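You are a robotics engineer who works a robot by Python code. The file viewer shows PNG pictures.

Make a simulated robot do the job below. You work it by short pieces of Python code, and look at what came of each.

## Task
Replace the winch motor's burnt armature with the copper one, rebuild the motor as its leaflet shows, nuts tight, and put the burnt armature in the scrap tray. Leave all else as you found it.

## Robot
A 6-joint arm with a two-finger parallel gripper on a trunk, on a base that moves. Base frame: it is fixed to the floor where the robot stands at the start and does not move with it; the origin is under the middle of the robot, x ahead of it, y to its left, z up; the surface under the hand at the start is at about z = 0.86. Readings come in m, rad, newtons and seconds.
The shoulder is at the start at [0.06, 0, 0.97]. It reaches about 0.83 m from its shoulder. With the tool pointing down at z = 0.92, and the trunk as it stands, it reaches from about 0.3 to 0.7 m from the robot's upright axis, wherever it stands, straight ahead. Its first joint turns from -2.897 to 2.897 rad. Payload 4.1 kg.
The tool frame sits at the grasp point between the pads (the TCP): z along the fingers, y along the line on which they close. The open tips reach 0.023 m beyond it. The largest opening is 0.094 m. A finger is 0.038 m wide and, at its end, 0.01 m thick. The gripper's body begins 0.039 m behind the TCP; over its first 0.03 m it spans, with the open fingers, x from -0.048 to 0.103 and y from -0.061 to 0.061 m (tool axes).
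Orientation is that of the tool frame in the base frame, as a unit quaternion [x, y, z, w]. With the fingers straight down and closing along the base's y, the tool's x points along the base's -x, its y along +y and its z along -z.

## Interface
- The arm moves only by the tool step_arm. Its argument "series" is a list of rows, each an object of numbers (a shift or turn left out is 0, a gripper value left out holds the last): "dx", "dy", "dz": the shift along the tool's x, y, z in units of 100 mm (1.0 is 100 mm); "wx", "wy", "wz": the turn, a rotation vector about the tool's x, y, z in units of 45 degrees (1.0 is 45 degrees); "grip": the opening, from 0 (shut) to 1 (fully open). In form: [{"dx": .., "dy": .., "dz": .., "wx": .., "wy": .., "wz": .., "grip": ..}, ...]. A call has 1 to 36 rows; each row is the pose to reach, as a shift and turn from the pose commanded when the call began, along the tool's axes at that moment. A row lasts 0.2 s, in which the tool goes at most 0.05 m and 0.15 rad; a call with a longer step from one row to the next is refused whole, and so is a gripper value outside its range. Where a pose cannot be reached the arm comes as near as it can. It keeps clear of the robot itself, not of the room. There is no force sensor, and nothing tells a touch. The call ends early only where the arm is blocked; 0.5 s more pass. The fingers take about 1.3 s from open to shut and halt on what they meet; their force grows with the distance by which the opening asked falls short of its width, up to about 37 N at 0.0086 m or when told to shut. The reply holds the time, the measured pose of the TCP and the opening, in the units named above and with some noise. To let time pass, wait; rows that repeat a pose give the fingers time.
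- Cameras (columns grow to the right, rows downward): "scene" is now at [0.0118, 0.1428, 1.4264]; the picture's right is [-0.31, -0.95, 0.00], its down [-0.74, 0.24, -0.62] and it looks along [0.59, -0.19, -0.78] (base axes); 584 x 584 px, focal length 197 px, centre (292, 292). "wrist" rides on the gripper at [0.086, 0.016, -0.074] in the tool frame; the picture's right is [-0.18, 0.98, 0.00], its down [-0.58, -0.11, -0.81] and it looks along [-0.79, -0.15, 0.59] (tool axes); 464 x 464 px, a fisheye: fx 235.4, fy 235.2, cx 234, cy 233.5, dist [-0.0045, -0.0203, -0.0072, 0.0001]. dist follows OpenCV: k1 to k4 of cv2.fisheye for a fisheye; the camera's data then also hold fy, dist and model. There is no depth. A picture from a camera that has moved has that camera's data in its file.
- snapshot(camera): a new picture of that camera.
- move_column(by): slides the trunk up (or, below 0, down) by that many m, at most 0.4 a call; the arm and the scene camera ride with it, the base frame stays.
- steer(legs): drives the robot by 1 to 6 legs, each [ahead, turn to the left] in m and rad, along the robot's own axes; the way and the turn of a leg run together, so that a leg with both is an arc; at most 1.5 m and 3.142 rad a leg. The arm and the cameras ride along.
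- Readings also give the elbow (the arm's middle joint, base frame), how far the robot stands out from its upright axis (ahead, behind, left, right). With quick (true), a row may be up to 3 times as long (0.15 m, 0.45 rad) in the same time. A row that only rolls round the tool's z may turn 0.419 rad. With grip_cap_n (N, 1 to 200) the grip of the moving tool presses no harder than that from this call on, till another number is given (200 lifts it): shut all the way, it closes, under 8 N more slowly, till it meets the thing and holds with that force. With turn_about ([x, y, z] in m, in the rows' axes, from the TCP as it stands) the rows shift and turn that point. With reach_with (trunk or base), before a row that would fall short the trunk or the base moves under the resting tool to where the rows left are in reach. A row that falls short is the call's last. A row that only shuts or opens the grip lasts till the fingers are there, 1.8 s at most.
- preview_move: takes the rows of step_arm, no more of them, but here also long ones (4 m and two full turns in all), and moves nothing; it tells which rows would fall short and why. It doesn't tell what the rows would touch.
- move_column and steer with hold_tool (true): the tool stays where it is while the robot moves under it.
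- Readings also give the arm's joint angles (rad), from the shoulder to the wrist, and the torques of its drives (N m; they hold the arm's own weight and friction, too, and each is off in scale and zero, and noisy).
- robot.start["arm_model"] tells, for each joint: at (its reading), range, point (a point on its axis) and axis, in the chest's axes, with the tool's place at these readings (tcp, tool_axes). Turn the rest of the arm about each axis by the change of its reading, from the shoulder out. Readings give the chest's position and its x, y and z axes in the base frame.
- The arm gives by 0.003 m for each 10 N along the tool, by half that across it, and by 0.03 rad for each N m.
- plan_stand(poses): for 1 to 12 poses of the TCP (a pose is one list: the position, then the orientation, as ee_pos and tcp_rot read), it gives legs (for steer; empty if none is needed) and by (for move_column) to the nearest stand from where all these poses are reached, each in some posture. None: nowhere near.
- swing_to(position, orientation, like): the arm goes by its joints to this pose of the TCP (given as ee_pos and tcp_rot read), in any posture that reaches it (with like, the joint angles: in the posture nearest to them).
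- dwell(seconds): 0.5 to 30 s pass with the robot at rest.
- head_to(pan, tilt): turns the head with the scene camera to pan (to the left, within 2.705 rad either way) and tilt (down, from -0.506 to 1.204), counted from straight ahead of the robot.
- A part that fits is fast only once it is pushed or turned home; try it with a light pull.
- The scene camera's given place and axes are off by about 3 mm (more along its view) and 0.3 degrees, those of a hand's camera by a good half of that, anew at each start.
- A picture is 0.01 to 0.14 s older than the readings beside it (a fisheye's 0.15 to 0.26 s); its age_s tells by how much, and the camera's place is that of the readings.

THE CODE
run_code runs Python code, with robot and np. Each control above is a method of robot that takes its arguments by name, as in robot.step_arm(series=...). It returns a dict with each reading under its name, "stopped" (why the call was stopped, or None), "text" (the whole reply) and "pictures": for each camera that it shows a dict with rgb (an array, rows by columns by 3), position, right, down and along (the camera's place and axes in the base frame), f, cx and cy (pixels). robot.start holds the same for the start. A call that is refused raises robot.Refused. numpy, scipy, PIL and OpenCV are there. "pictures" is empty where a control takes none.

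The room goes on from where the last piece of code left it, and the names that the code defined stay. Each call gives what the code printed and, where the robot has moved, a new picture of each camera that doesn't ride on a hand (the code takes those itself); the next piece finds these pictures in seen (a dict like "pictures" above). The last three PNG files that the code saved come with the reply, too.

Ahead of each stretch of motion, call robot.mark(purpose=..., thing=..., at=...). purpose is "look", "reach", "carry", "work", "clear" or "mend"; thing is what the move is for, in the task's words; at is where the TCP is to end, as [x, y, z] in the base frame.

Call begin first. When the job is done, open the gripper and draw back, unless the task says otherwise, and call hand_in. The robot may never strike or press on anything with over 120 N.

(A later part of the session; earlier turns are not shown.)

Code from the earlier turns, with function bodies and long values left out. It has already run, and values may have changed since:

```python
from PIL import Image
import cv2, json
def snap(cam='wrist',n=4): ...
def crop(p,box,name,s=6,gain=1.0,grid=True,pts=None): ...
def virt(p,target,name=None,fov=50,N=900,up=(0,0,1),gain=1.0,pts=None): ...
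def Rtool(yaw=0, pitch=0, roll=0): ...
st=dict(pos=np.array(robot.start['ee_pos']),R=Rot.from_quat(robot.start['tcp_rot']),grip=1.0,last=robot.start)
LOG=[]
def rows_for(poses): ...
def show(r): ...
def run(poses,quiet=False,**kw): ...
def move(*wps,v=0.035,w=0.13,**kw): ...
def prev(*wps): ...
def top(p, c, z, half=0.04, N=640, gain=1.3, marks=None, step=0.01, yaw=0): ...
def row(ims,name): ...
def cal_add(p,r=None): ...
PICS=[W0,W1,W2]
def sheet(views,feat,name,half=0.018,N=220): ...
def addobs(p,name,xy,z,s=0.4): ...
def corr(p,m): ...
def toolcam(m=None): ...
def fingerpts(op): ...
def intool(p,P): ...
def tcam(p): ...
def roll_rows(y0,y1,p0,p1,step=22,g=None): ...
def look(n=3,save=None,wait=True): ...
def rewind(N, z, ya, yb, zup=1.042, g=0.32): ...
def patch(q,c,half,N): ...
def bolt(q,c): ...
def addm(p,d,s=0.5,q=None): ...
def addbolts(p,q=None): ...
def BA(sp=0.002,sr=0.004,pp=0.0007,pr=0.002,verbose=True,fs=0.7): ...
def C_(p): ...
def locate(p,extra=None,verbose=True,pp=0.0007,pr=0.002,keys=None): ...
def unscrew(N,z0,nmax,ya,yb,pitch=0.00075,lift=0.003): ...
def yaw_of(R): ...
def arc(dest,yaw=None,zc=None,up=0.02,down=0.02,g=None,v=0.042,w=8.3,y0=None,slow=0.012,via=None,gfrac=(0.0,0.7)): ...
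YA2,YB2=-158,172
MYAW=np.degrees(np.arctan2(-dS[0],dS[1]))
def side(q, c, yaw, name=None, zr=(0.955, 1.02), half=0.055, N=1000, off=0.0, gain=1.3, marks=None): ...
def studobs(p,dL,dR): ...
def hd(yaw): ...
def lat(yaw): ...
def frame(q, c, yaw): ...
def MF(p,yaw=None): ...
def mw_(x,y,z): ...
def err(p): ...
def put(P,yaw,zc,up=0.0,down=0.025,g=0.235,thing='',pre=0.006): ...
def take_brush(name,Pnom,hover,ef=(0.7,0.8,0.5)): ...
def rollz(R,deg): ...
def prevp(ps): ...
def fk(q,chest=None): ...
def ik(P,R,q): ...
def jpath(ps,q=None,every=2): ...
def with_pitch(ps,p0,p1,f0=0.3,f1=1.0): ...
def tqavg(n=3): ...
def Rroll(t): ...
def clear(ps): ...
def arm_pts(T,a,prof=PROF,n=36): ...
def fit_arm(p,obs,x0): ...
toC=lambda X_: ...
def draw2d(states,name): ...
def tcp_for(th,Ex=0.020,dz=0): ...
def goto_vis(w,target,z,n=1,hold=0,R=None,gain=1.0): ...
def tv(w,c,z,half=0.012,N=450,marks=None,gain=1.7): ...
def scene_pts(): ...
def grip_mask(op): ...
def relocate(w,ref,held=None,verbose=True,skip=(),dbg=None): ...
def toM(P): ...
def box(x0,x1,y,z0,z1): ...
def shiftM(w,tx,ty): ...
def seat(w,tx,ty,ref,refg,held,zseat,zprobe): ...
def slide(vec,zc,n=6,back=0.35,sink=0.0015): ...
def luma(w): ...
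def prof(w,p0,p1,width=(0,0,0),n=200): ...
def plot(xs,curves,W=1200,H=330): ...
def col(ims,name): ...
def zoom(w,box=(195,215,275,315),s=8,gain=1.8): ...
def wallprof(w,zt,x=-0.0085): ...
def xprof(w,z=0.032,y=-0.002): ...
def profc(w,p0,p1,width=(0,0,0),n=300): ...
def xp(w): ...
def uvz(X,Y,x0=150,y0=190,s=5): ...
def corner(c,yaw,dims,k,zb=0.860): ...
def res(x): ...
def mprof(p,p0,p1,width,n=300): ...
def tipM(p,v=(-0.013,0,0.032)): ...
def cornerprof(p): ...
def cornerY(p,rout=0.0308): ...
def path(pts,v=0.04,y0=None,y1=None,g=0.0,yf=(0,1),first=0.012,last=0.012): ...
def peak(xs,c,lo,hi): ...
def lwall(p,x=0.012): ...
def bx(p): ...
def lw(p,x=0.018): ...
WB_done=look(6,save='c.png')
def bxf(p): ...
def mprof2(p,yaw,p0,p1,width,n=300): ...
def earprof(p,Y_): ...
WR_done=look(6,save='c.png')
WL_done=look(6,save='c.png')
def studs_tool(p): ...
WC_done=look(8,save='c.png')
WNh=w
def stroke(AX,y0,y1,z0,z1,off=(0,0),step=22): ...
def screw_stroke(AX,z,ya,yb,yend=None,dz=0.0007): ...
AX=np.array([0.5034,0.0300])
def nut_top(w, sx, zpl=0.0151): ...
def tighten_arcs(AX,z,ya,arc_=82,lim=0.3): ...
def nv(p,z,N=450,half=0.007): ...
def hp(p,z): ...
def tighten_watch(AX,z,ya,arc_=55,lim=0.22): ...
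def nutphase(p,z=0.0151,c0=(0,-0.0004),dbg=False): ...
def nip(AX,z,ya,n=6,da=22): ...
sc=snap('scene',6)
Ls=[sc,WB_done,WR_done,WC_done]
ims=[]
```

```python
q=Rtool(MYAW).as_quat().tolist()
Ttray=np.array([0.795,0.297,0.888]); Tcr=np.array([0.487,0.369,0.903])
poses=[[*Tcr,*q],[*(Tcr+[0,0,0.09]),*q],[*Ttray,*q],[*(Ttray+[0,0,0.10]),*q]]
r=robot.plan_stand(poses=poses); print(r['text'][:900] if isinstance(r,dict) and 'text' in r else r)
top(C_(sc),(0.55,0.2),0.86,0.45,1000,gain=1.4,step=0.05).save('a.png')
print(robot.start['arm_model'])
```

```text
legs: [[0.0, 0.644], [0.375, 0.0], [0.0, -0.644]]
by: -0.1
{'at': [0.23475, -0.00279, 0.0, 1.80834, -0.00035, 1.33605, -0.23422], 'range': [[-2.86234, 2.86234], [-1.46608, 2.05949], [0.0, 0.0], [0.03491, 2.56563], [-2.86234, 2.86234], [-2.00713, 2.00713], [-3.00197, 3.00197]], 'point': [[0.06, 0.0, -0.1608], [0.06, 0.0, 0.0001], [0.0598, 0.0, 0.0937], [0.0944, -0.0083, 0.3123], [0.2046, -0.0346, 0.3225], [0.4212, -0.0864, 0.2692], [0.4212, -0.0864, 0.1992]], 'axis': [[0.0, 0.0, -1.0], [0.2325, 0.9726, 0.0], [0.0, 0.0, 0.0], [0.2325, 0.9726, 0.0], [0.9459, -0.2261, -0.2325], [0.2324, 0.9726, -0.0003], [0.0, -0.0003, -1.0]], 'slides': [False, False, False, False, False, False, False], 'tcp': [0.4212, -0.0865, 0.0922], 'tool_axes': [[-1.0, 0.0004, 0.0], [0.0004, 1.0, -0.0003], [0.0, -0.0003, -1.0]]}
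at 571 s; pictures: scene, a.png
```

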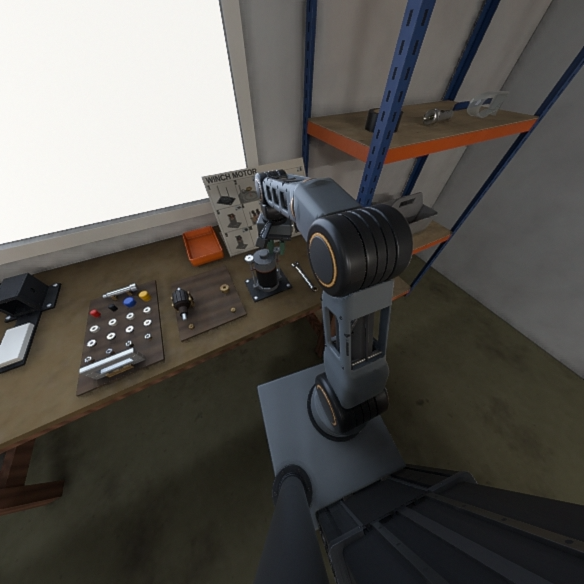

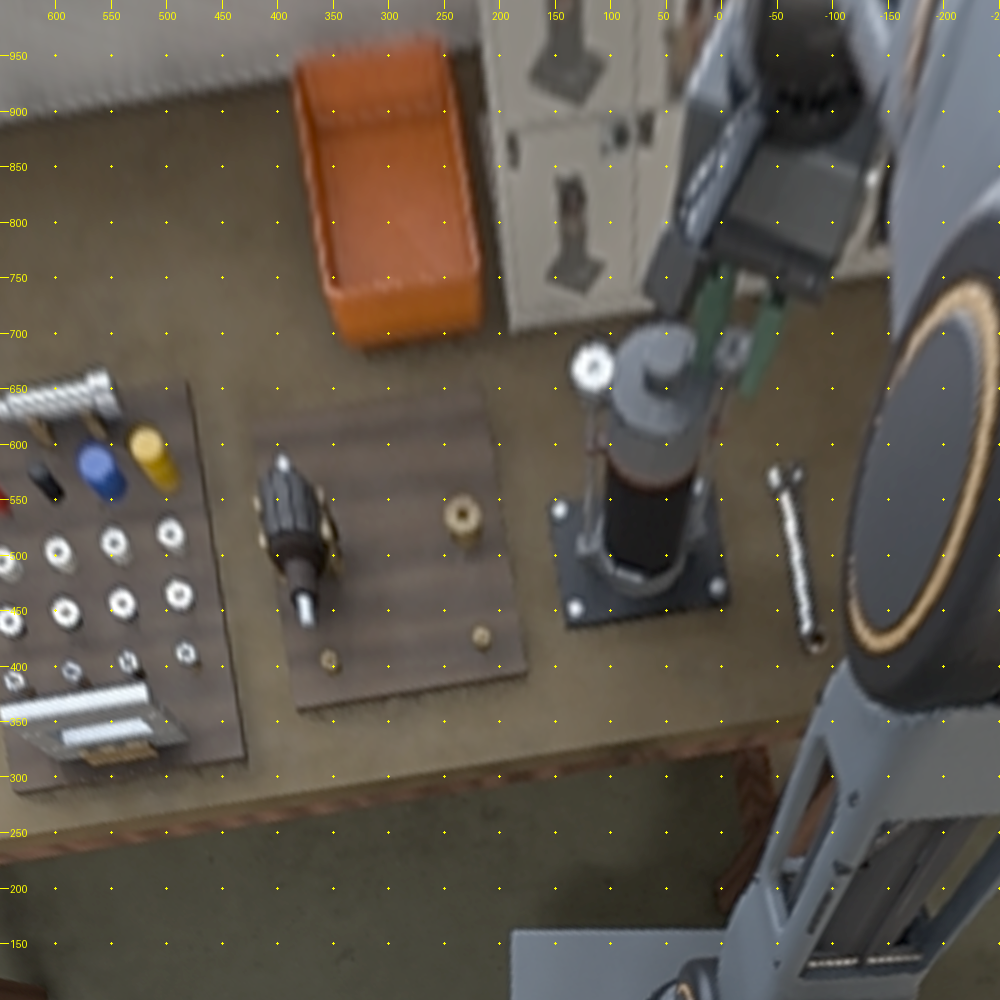

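```python
crop(sc,(230,280,440,480),'a.png',s=5,gain=1.8)
q1=virt(C_(WNh),(0.15,0.0,0.6),'b.png',fov=70,N=900,gain=1.5)
q2=virt(C_(WL_done),(0.2,0.0,0.6),'c.png',fov=70,N=900,gain=1.7)
print(st['last']['stands out'],st['last']['robot x, y, heading'],st['last']['trunk travel left (down, up)'])
```

```text
[0.554, 0.255, 0.273, 0.268] [-0.0013, 0.0008, 0.002] [-0.4, 0.19]
at 571 s; pictures: a.png, b.png, c.png
```

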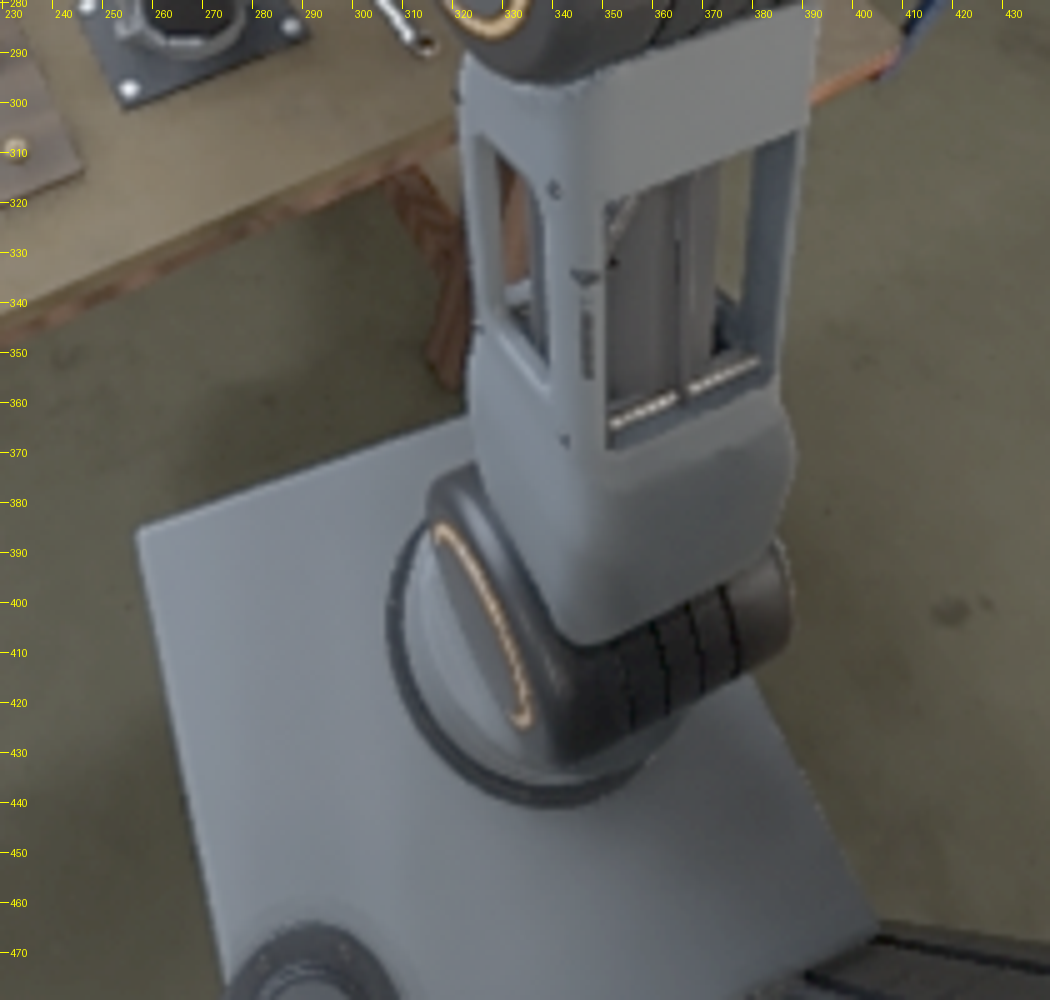

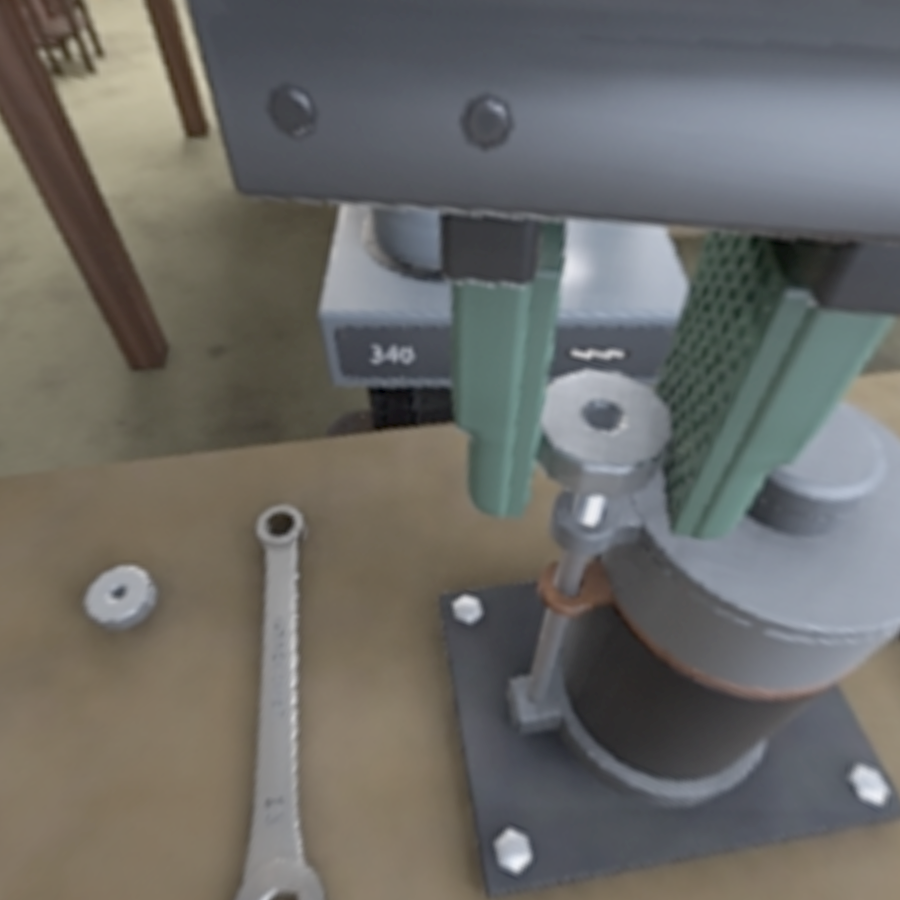

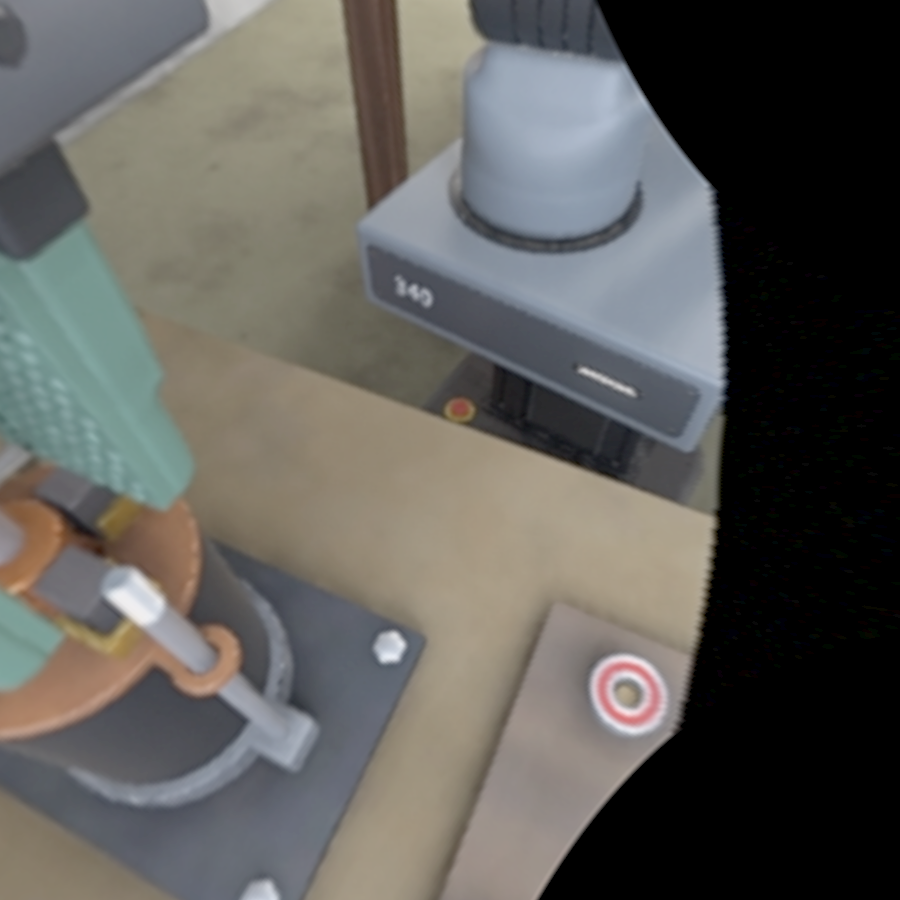

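```python
S=C_(sc)
def tri2(obs):
    A=np.zeros((3,3)); b=np.zeros(3)
    for q,uv in obs:
        o=np.array(q['position']); d=np.array(q['along'])+ (uv[0]-q['cx'])/q['f']*np.array(q['right'])+(uv[1]-q['cy'])/q['f']*np.array(q['down']); d/=np.linalg.norm(d)
        M=np.eye(3)-np.outer(d,d); A+=M; b+=M@o
    return np.linalg.solve(A,b)
def onz2(q,uv,z):
    o=np.array(q['position']); d=np.array(q['along'])+ (uv[0]-q['cx'])/q['f']*np.array(q['right'])+(uv[1]-q['cy'])/q['f']*np.array(q['down']); return o+d*(z-o[2])/d[2]
print('chest top right front',tri2([(q1,(320,312)),(q2,(358,226))]),'bottom',tri2([(q1,(336,385)),(q2,(368,302))]))
print('chest top left front',tri2([(S,(256.5,385.5)),(q1,(692,315))]))
print('leg foot',onz2(S,(318,358),0),onz2(S,(314.5,351),0),onz2(S,(322,357),0))
for uv in [(235,335),(280,317),(315,303)]: print('edge',np.round(toM(onz2(S,uv,0.86))*1000))
for uv in [(100,470),(400,428)]: print('edge w',np.round(toM(onz2(q1,uv,0.86))*1000))
```

```text
chest top right front [ 0.1754 -0.1027  0.7996] bottom [ 0.1791 -0.1001  0.7238]
chest top left front [0.1785 0.193  0.7985]
leg foot [ 0.4361 -0.201   0.    ] [ 0.4929 -0.1969  0.    ] [ 0.4336 -0.2316  0.    ]
edge [-145.  171.  860.]
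edge [-150.   19.  860.]
edge [-155. -114.  860.]
edge w [-154. -235.  860.]
edge w [-159.  -80.  860.]
at 571 s; pictures: none, as the robot has not moved
```

```python
P=st['pos'].copy()
robot.mark(purpose='clear',thing='right thumb nut',at=[P[0],P[1],1.05])
r=run([(P,st['R'],0.32),(np.array([P[0],P[1],1.046]),st['R'],0.32)],quiet=True)
CRc=np.array([0.4922,0.3701,0.903])
Pa=CRc-0.011*hd(MYAW)+[0,0,0.055]
robot.mark(purpose='reach',thing='burnt armature',at=[Pa[0],Pa[1],0.929])
pts=np.array([st['pos'],[0.501,0.045,1.058],[0.497,0.12,1.062],[0.492,0.22,1.05],[0.486,0.31,1.02],Pa+[0,-0.006,0.025],Pa])
ps=path(pts,g=0.62,first=0.015,last=0.012,y1=MYAW,yf=(0.1,0.8)); print(len(ps))
r=run(ps[:4],quiet=True) if False else None
r=run(ps)
w=look(8,save='a.png'); WA0=w
FC=lambda p:frame(C_(p),CRc,MYAW)
row([top(FC(w),(-0.02,0),0.903,0.08,900,gain=1.9,step=0.01),zoom(w,(165,230,295,380),s=6,gain=1.9)],'b.png')
```

```text
13
t 575.4 pos [0.4826, 0.3682, 0.9598] err [ 1.3 -0.2  1.8] rerr [-0.35  0.09 -0.1 ] open 0.0582 stop None
   q [-0.717, 0.686, 0.0, 1.148, -0.002, 1.311, 0.564] tq [0.15, -20.22, 0.96, -6.67, 0.11, 0.1, 0.01]
at 576 s; pictures: scene, a.png, b.png
```

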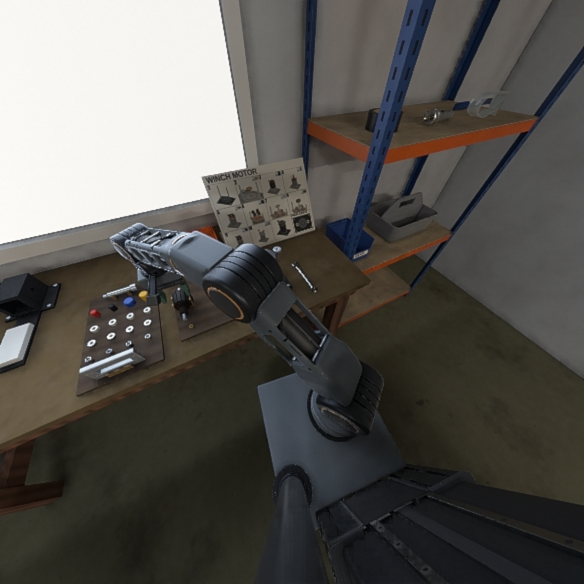

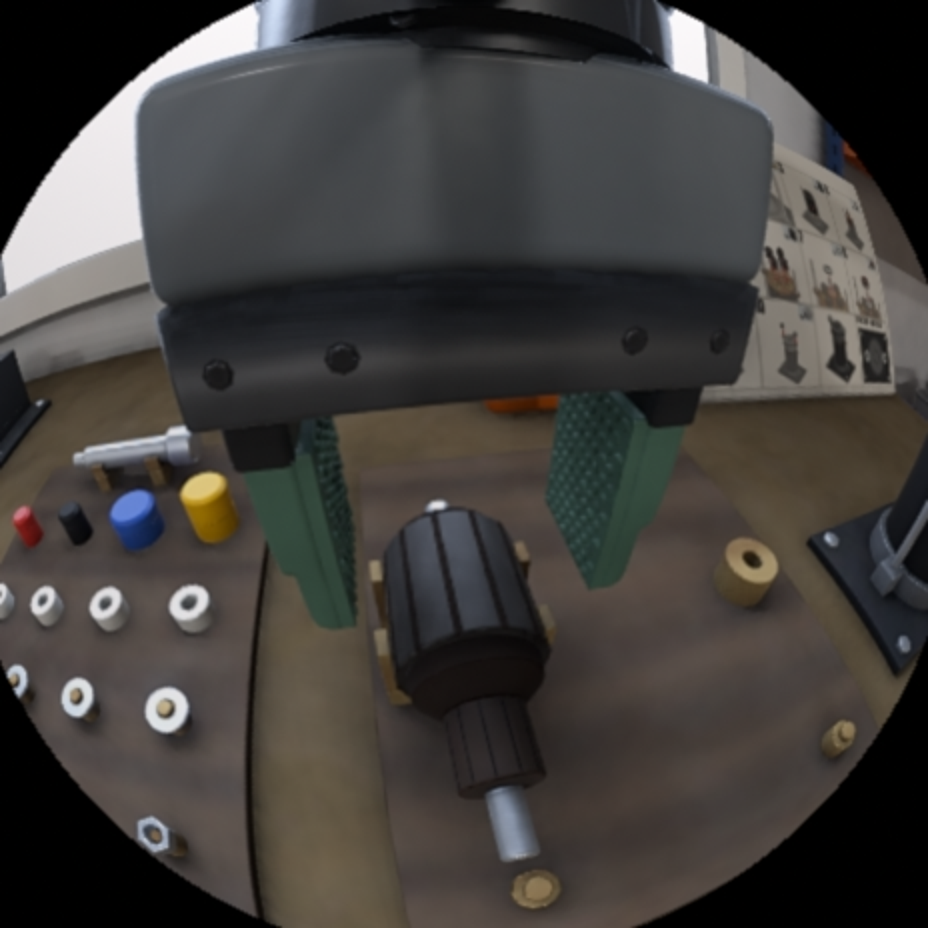

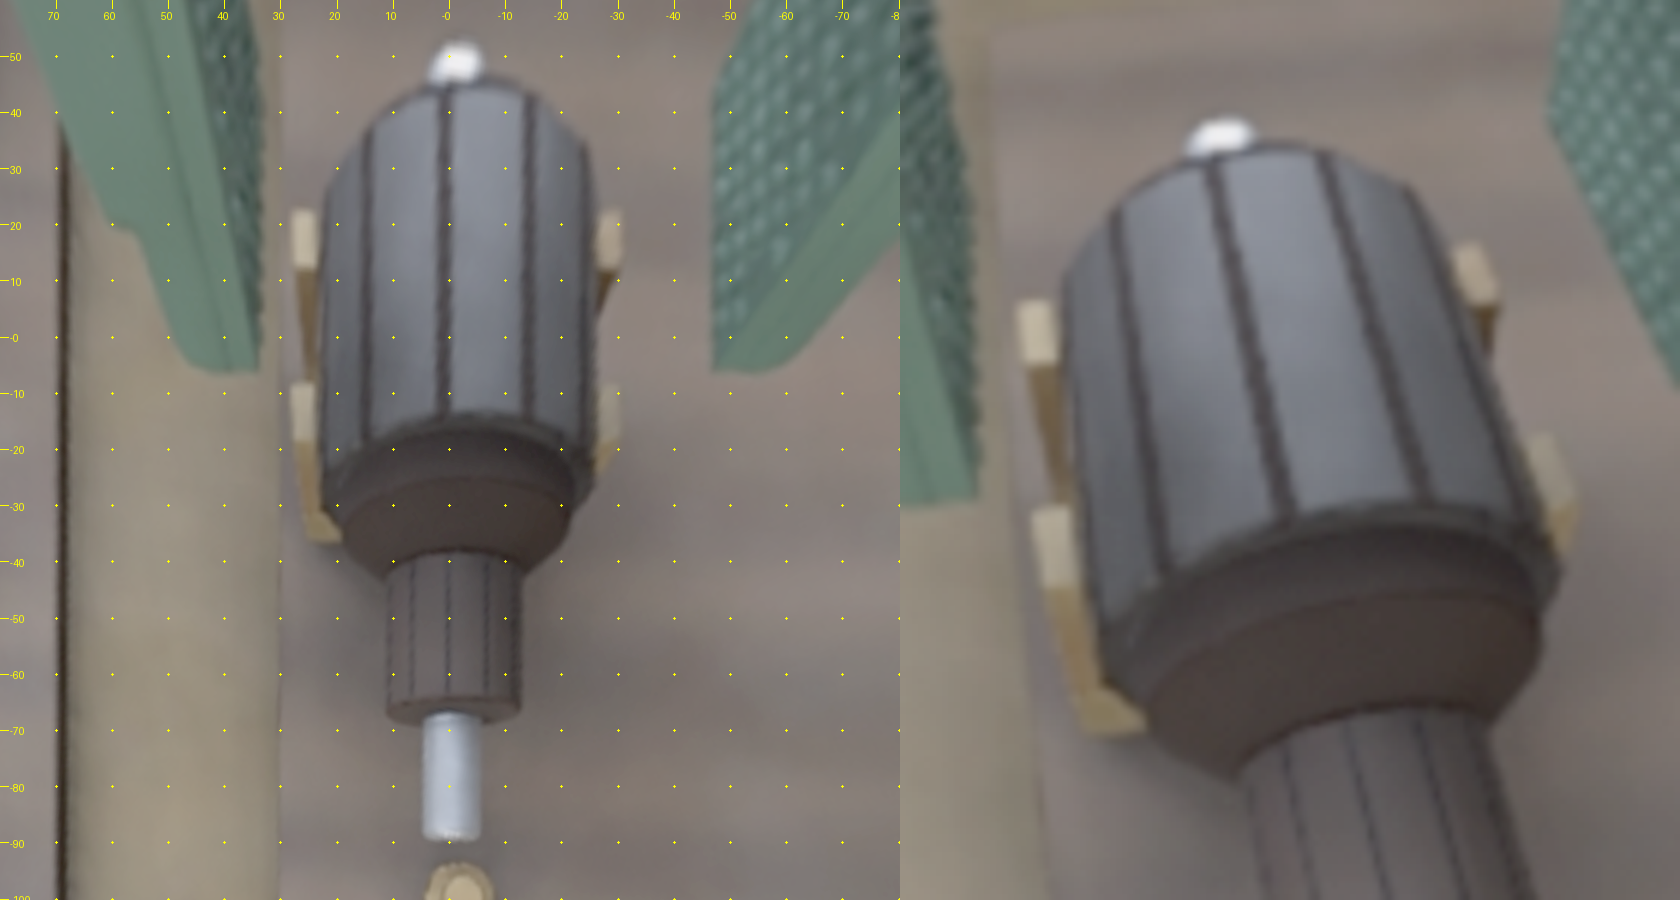

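```python
robot.mark(purpose='reach',thing='burnt armature',at=[Pa[0],Pa[1],0.929])
r=robot.steer(legs=[[0.122,0.16]],hold_tool=True); st['last']=r
print(r['text'][:1200]); show(r)
w=look(8,save='a.png')
row([top(FC(w),(-0.02,0),0.903,0.08,800,gain=1.9,step=0.01),top(FC(WA0),(-0.02,0),0.903,0.08,800,gain=1.9,step=0.01)],'b.png')
```

```text
clock: 579.1
ee_pos: [0.4834, 0.3681, 0.9574]
tcp_rot: [-0.077, 0.997, 0.001, 0.0]
opening: 0.0582
joint angles: [-0.696, 0.351, 0.0, 1.672, 0.002, 1.117, 0.7]
joint torques: [-0.06, -15.57, 1.08, -6.5, 0.07, 0.1, 0.01]
elbow: [0.2742, 0.1292, 1.2497]
trunk travel left (down, up): [-0.4, 0.19]
robot x, y, heading: [0.123, 0.0105, 0.158]
stands out: [0.467, 0.263, 0.348, 0.268]
chest position: [0.1221, 0.0097, 0.9697]
chest axes: [[0.9872, 0.1596, 0.0], [-0.1596, 0.9872, -0.0001], [0.0, 0.0001, 1.0]]
head pan, tilt: [-0.318, 0.899]
t 579.1 pos [0.4834, 0.3681, 0.9574] err [ 2.1 -0.3 -0.6] rerr [ 0.11  0.01 -0.1 ] open 0.0582 stop None
   q [-0.696, 0.351, 0.0, 1.672, 0.002, 1.117, 0.7] tq [-0.06, -15.57, 1.08, -6.5, 0.07, 0.1, 0.01]
at 580 s; pictures: scene, a.png, b.png
```

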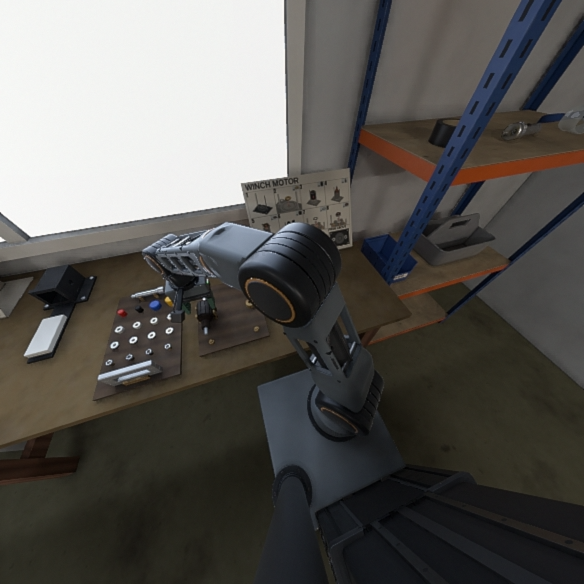

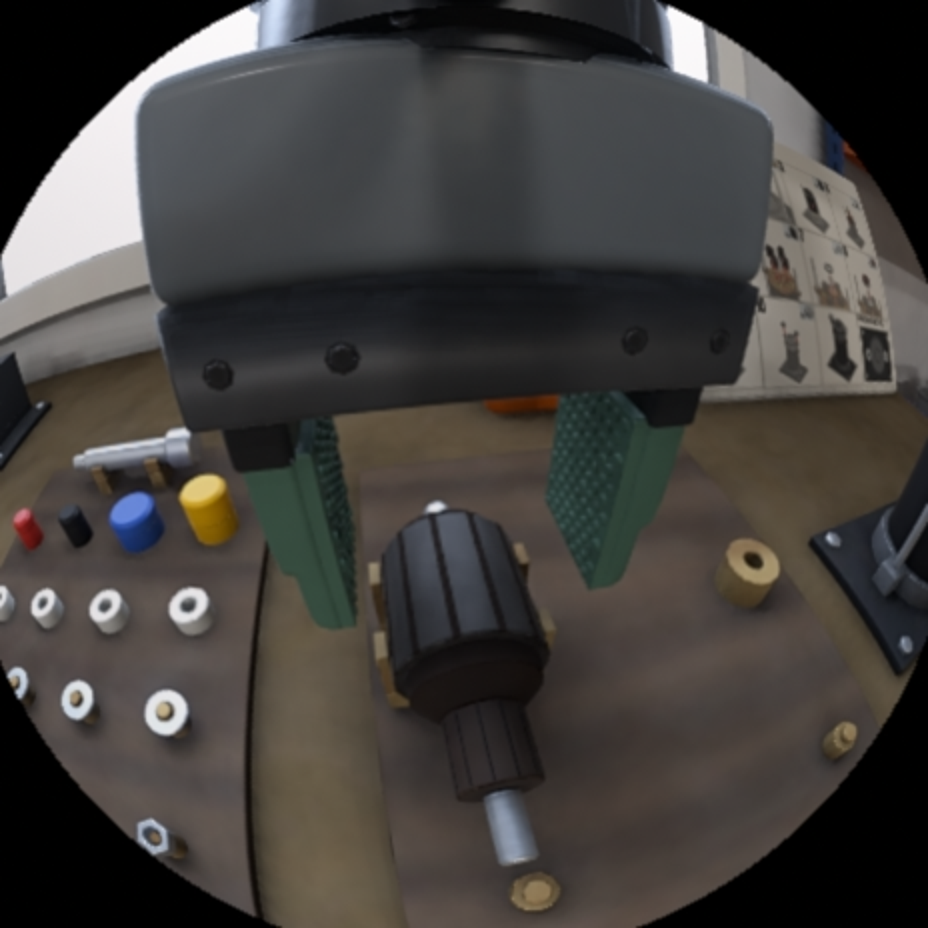

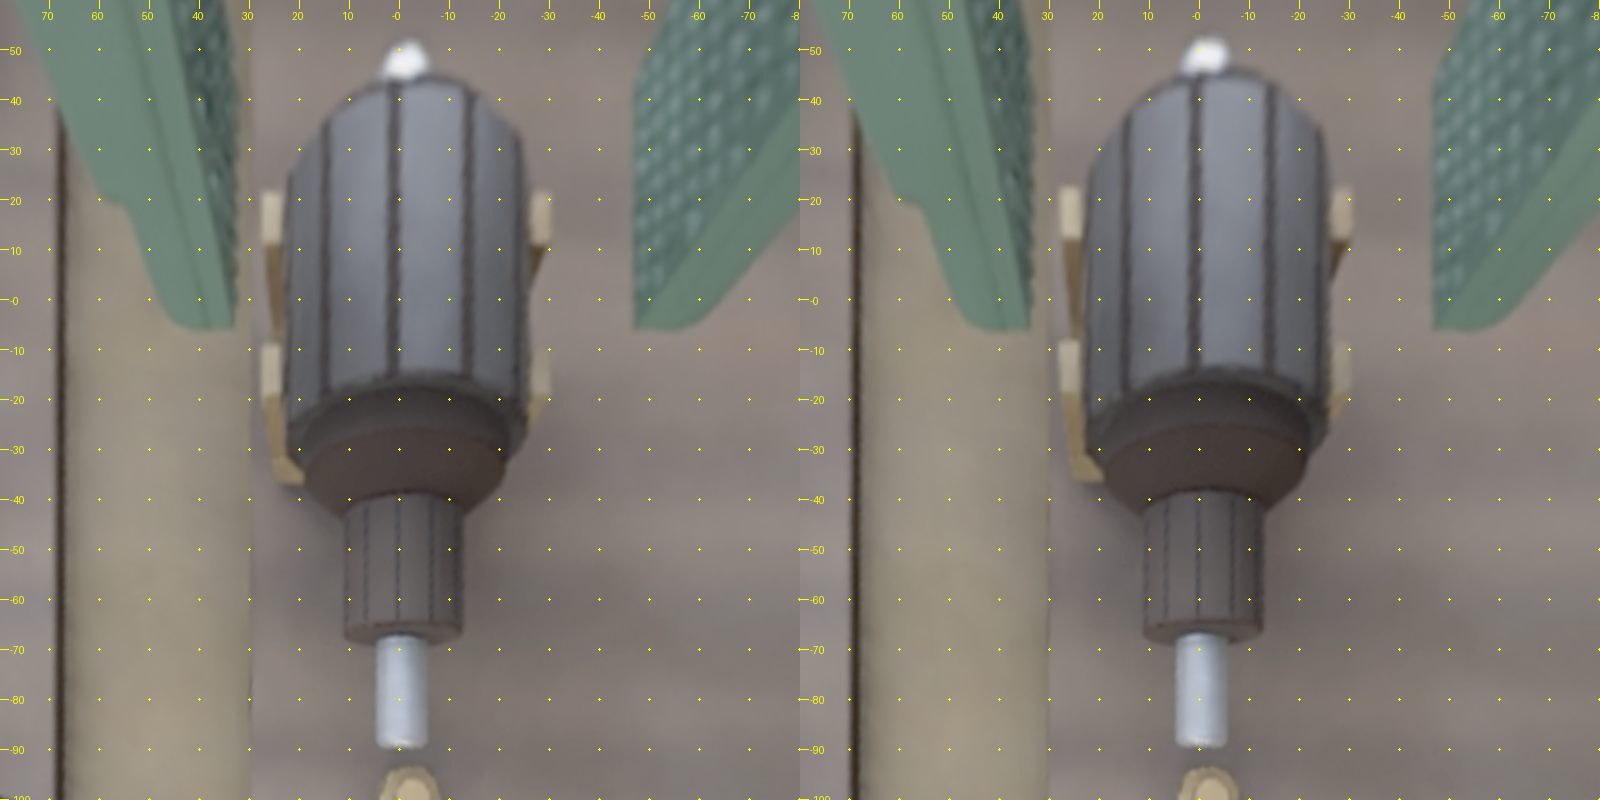

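```python
Rt=Rtool(MYAW,14)
Tf=mw_(0.314,0.172,0.917)
prevp([(mw_(0.15,0.22,0.98),Rtool(MYAW,7)),(Tf+[0,0,0.055],Rt),(Tf,Rt),(Tf+[0,0,0.07]-0.015*hd(MYAW),Rt)])
P=st['pos']-0.0005*lat(MYAW)
r=move(dict(p=[P[0],P[1],0.942],n=2,g=0.58),dict(p=[P[0],P[1],0.933],n=2,g=0.555),dict(p=[P[0],P[1],0.927],v=0.002,hold=1))
w=look(8,save='a.png'); show(st['last']); WA1=w
row([tv(w,(0,0),0.0235,0.04,800,gain=2.0)],'b.png')
```

```text
every row is in reach
t 581.3 pos [0.4841, 0.3664, 0.9289] err [ 2.7 -1.5  1.9] rerr [ 0.11  0.01 -0.1 ] open 0.0516 stop None
   q [-0.695, 0.387, 0.0, 1.712, 0.0, 1.04, 0.7] tq [-0.42, -13.79, 0.97, -5.67, 0.07, 0.08, 0.06]
t 581.8 pos [0.4841, 0.3665, 0.9289] err [ 2.7 -1.4  1.9] rerr [ 0.   0.  -0.1] open 0.0516 stop None
   q [-0.696, 0.387, 0.0, 1.712, 0.0, 1.042, 0.7] tq [-0.06, -14.54, 0.93, -5.33, 0.14, 0.08, 0.02]
at 582 s; pictures: scene, a.png, b.png
```

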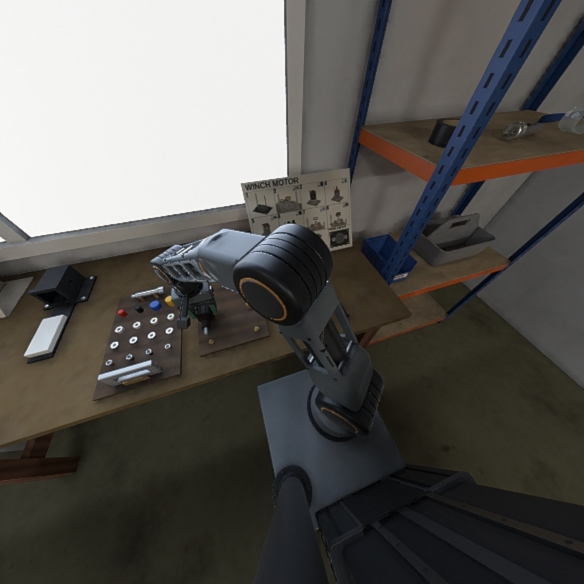

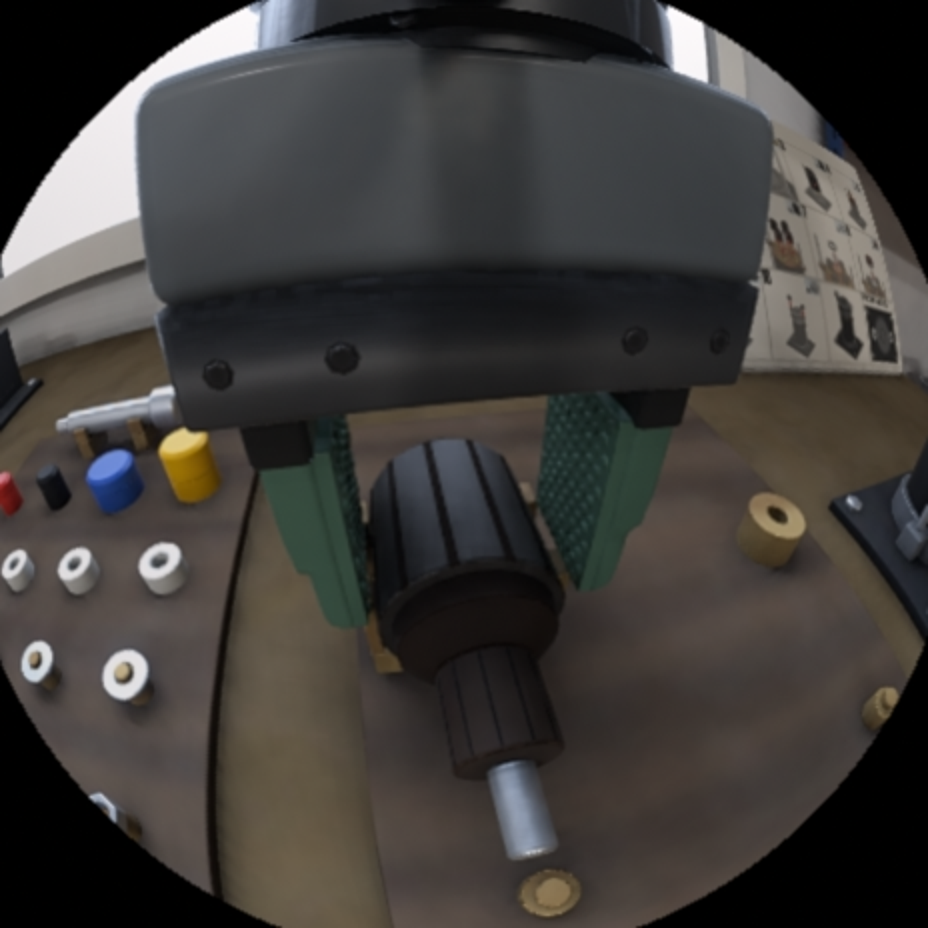

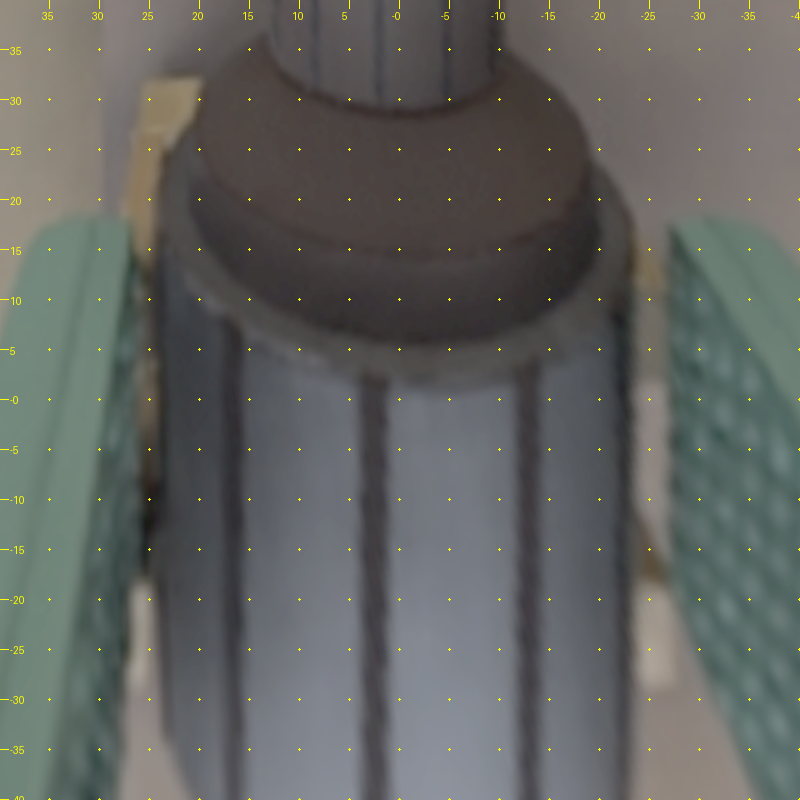

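```python
r=run([(st['pos'],st['R'],0.0)])
WA2=look(6)
P=st['pos'].copy()
robot.mark(purpose='carry',thing='burnt armature',at=Tf.tolist())
r=move(dict(p=[P[0],P[1],0.938],v=0.003))
WA3=look(6); show(st['last'])
robot.dwell(seconds=1.0); WA4=look(6); show(st['last'])
def shiftpx(a,b,box):
    x0,y0,x1,y1=box; A=cv2.cvtColor((255*(a['rgb'][::-1,::-1]/255.)**0.6).astype(np.float32),cv2.COLOR_RGB2GRAY); B=cv2.cvtColor((255*(b['rgb'][::-1,::-1]/255.)**0.6).astype(np.float32),cv2.COLOR_RGB2GRAY)
    U=8; m=6; T_=cv2.resize(A[y0:y1,x0:x1],None,fx=U,fy=U,interpolation=cv2.INTER_CUBIC); I=cv2.resize(B[y0-m:y1+m,x0-m:x1+m],None,fx=U,fy=U,interpolation=cv2.INTER_CUBIC)
    M=cv2.matchTemplate(I,T_,cv2.TM_CCOEFF_NORMED); j,i=np.unravel_index(M.argmax(),M.shape); return (i/U-m,j/U-m,round(float(M.max()),2))
for n,b in (('near rim',(205,272,255,300)),('shaft root',(238,372,275,392)),('far top',(205,214,240,232))):
    print(n,shiftpx(WA2,WA3,b),shiftpx(WA3,WA4,b))
row([zoom(p,(165,205,300,440),s=4,gain=1.9) for p in (WA2,WA3,WA4)],'a.png')
```

```text
t 583.3 pos [0.4841, 0.3668, 0.929] err [ 2.7 -1.1  2. ] rerr [ 0.24 -0.1  -0.1 ] open 0.0468 stop None
   q [-0.695, 0.386, 0.0, 1.714, 0.003, 1.037, 0.698] tq [0.38, -14.21, 1.09, -4.88, -0.06, 0.42, 0.0]
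t 584.9 pos [0.4834, 0.3671, 0.9368] err [ 2.  -0.8 -1.2] rerr [ 0.24 -0.1  -0.1 ] open 0.0468 stop None
   q [-0.695, 0.377, 0.0, 1.707, 0.002, 1.056, 0.7] tq [0.09, -19.63, 0.96, -9.15, 0.09, 0.12, 0.02]
t 585.4 pos [0.4834, 0.3672, 0.9367] err [ 2.  -0.7 -1.3] rerr [ 0.24 -0.1  -0.1 ] open 0.0468 stop None
   q [-0.695, 0.377, 0.0, 1.707, 0.002, 1.054, 0.7] tq [0.01, -19.52, 1.09, -9.08, 0.11, 0.1, 0.02]
t 586.9 pos [0.4834, 0.3673, 0.9366] err [ 2.  -0.6 -1.4] rerr [ 0.24 -0.1  -0.1 ] open 0.0468 stop None
   q [-0.695, 0.377, 0.0, 1.707, 0.002, 1.054, 0.7] tq [0.12, -19.56, 0.98, -9.04, 0.09, 0.11, 0.02]
near rim (np.float64(0.0), np.float64(0.0), 1.0) (np.float64(0.0), np.float64(0.0), 1.0)
shaft root (np.float64(0.0), np.float64(0.125), 1.0) (np.float64(0.0), np.float64(0.0), 1.0)
far top (np.float64(0.0), np.float64(0.125), 0.99) (np.float64(0.0), np.float64(0.0), 1.0)
at 587 s; pictures: scene, a.png
```

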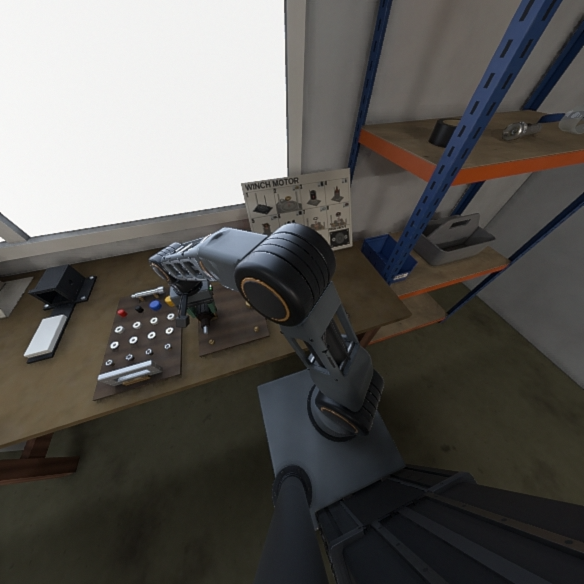

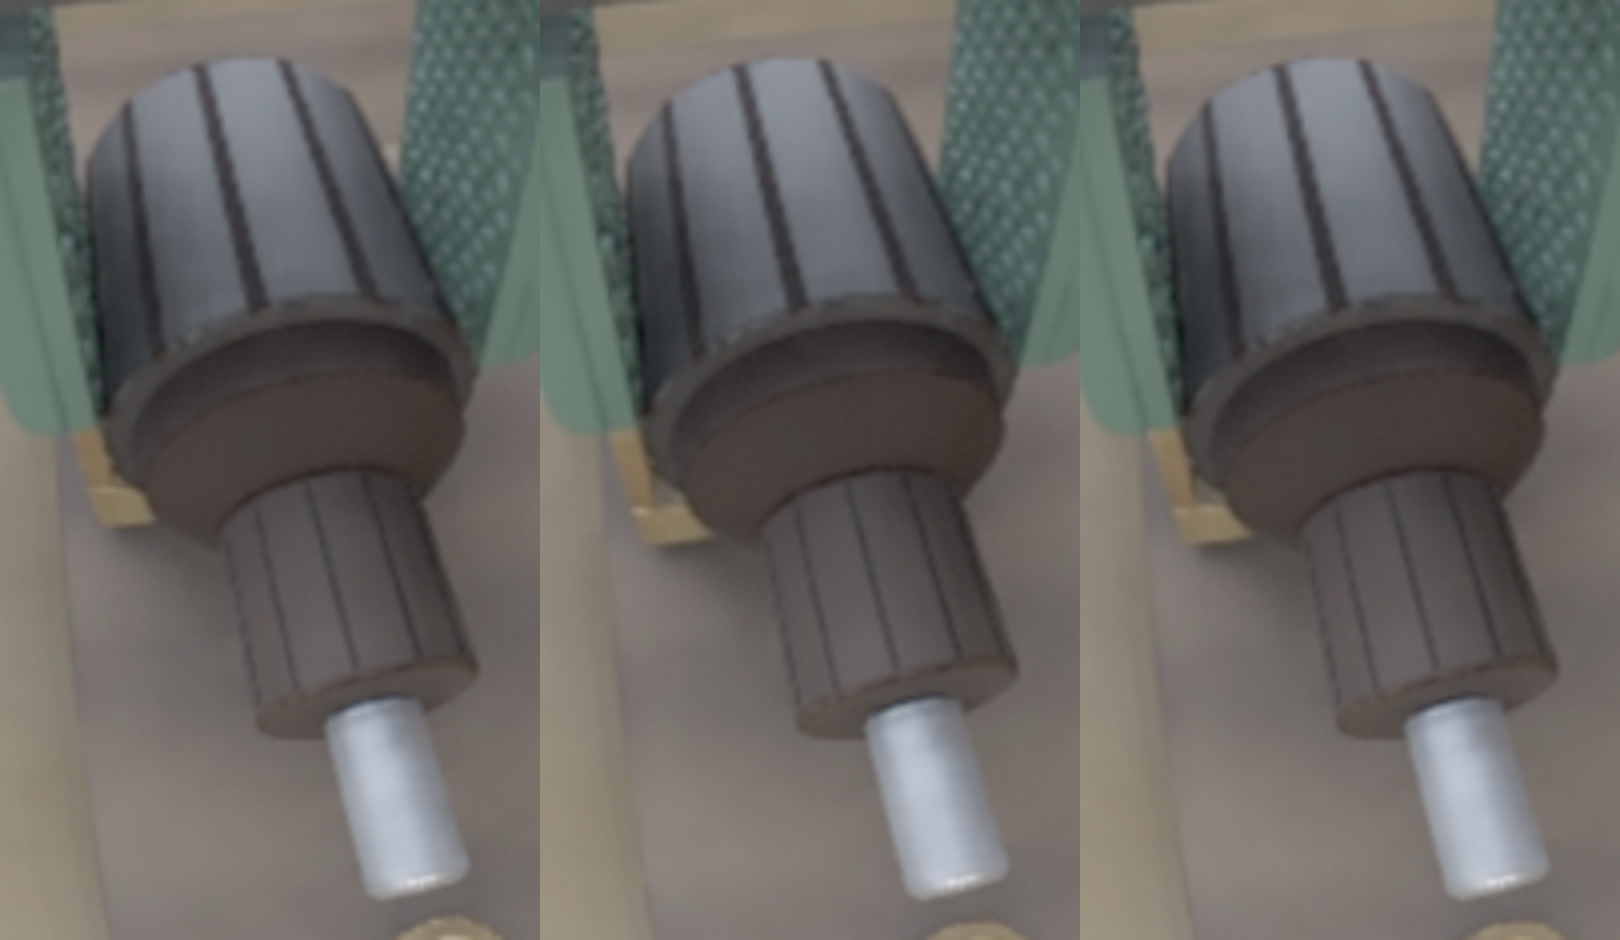

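```python
Ph=Tf+[0,0,0.052]
s0=toM(st['pos'])
pts=np.array([st['pos'],st['pos']+[0,0,0.022],mw_(s0[0]+0.025,s0[1]-0.008,0.977),mw_(0.14,0.235,0.981),mw_(0.24,0.187,0.981),mw_(0.300,0.173,0.978),Ph])
from scipy.interpolate import PchipInterpolator
s=np.r_[0,np.cumsum(np.linalg.norm(np.diff(pts,axis=0),axis=1))]; f=PchipInterpolator(s,pts); n=20
ps=[]
for i in range(1,n+1):
    u=i/n; e=u-0.85*np.sin(2*np.pi*u)/(2*np.pi); k=np.clip((e-0.3)/0.65,0,1); k=k*k*(3-2*k)
    ps.append((f(e*s[-1]),Rtool(MYAW,14*k),0.0))
print(np.round(np.linalg.norm(np.diff([p[0] for p in ps],axis=0),axis=1)*1000))
r=run(ps)
w=look(8,save='a.png'); WT0=w
print(shiftpx(WA4,w,(205,272,255,300)),shiftpx(WA4,w,(238,372,275,392)))
row([top(MF(w),(0.315,0.168),z,0.12,800,gain=1.4,step=0.02) for z in (0.897,0.863)],'b.png')
```

```text
[ 5.  7.  9. 15. 20. 22. 28. 31. 31. 32. 30. 27. 24. 20. 15. 10.  7.  4.
  3.]
t 592.1 pos [0.7836, 0.2937, 0.9688] err [ 2.9 -1.  -0.2] rerr [ 0.17 -0.05  0.1 ] open 0.0468 stop None
   q [-0.286, 1.002, 0.0, 0.576, -0.07, 1.328, 0.298] tq [0.48, -29.26, 0.97, -10.75, -0.12, -0.56, 0.01]
(np.float64(0.0), np.float64(0.375), 0.92) (np.float64(-0.125), np.float64(-0.375), 0.94)
at 593 s; pictures: scene, a.png, b.png
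```

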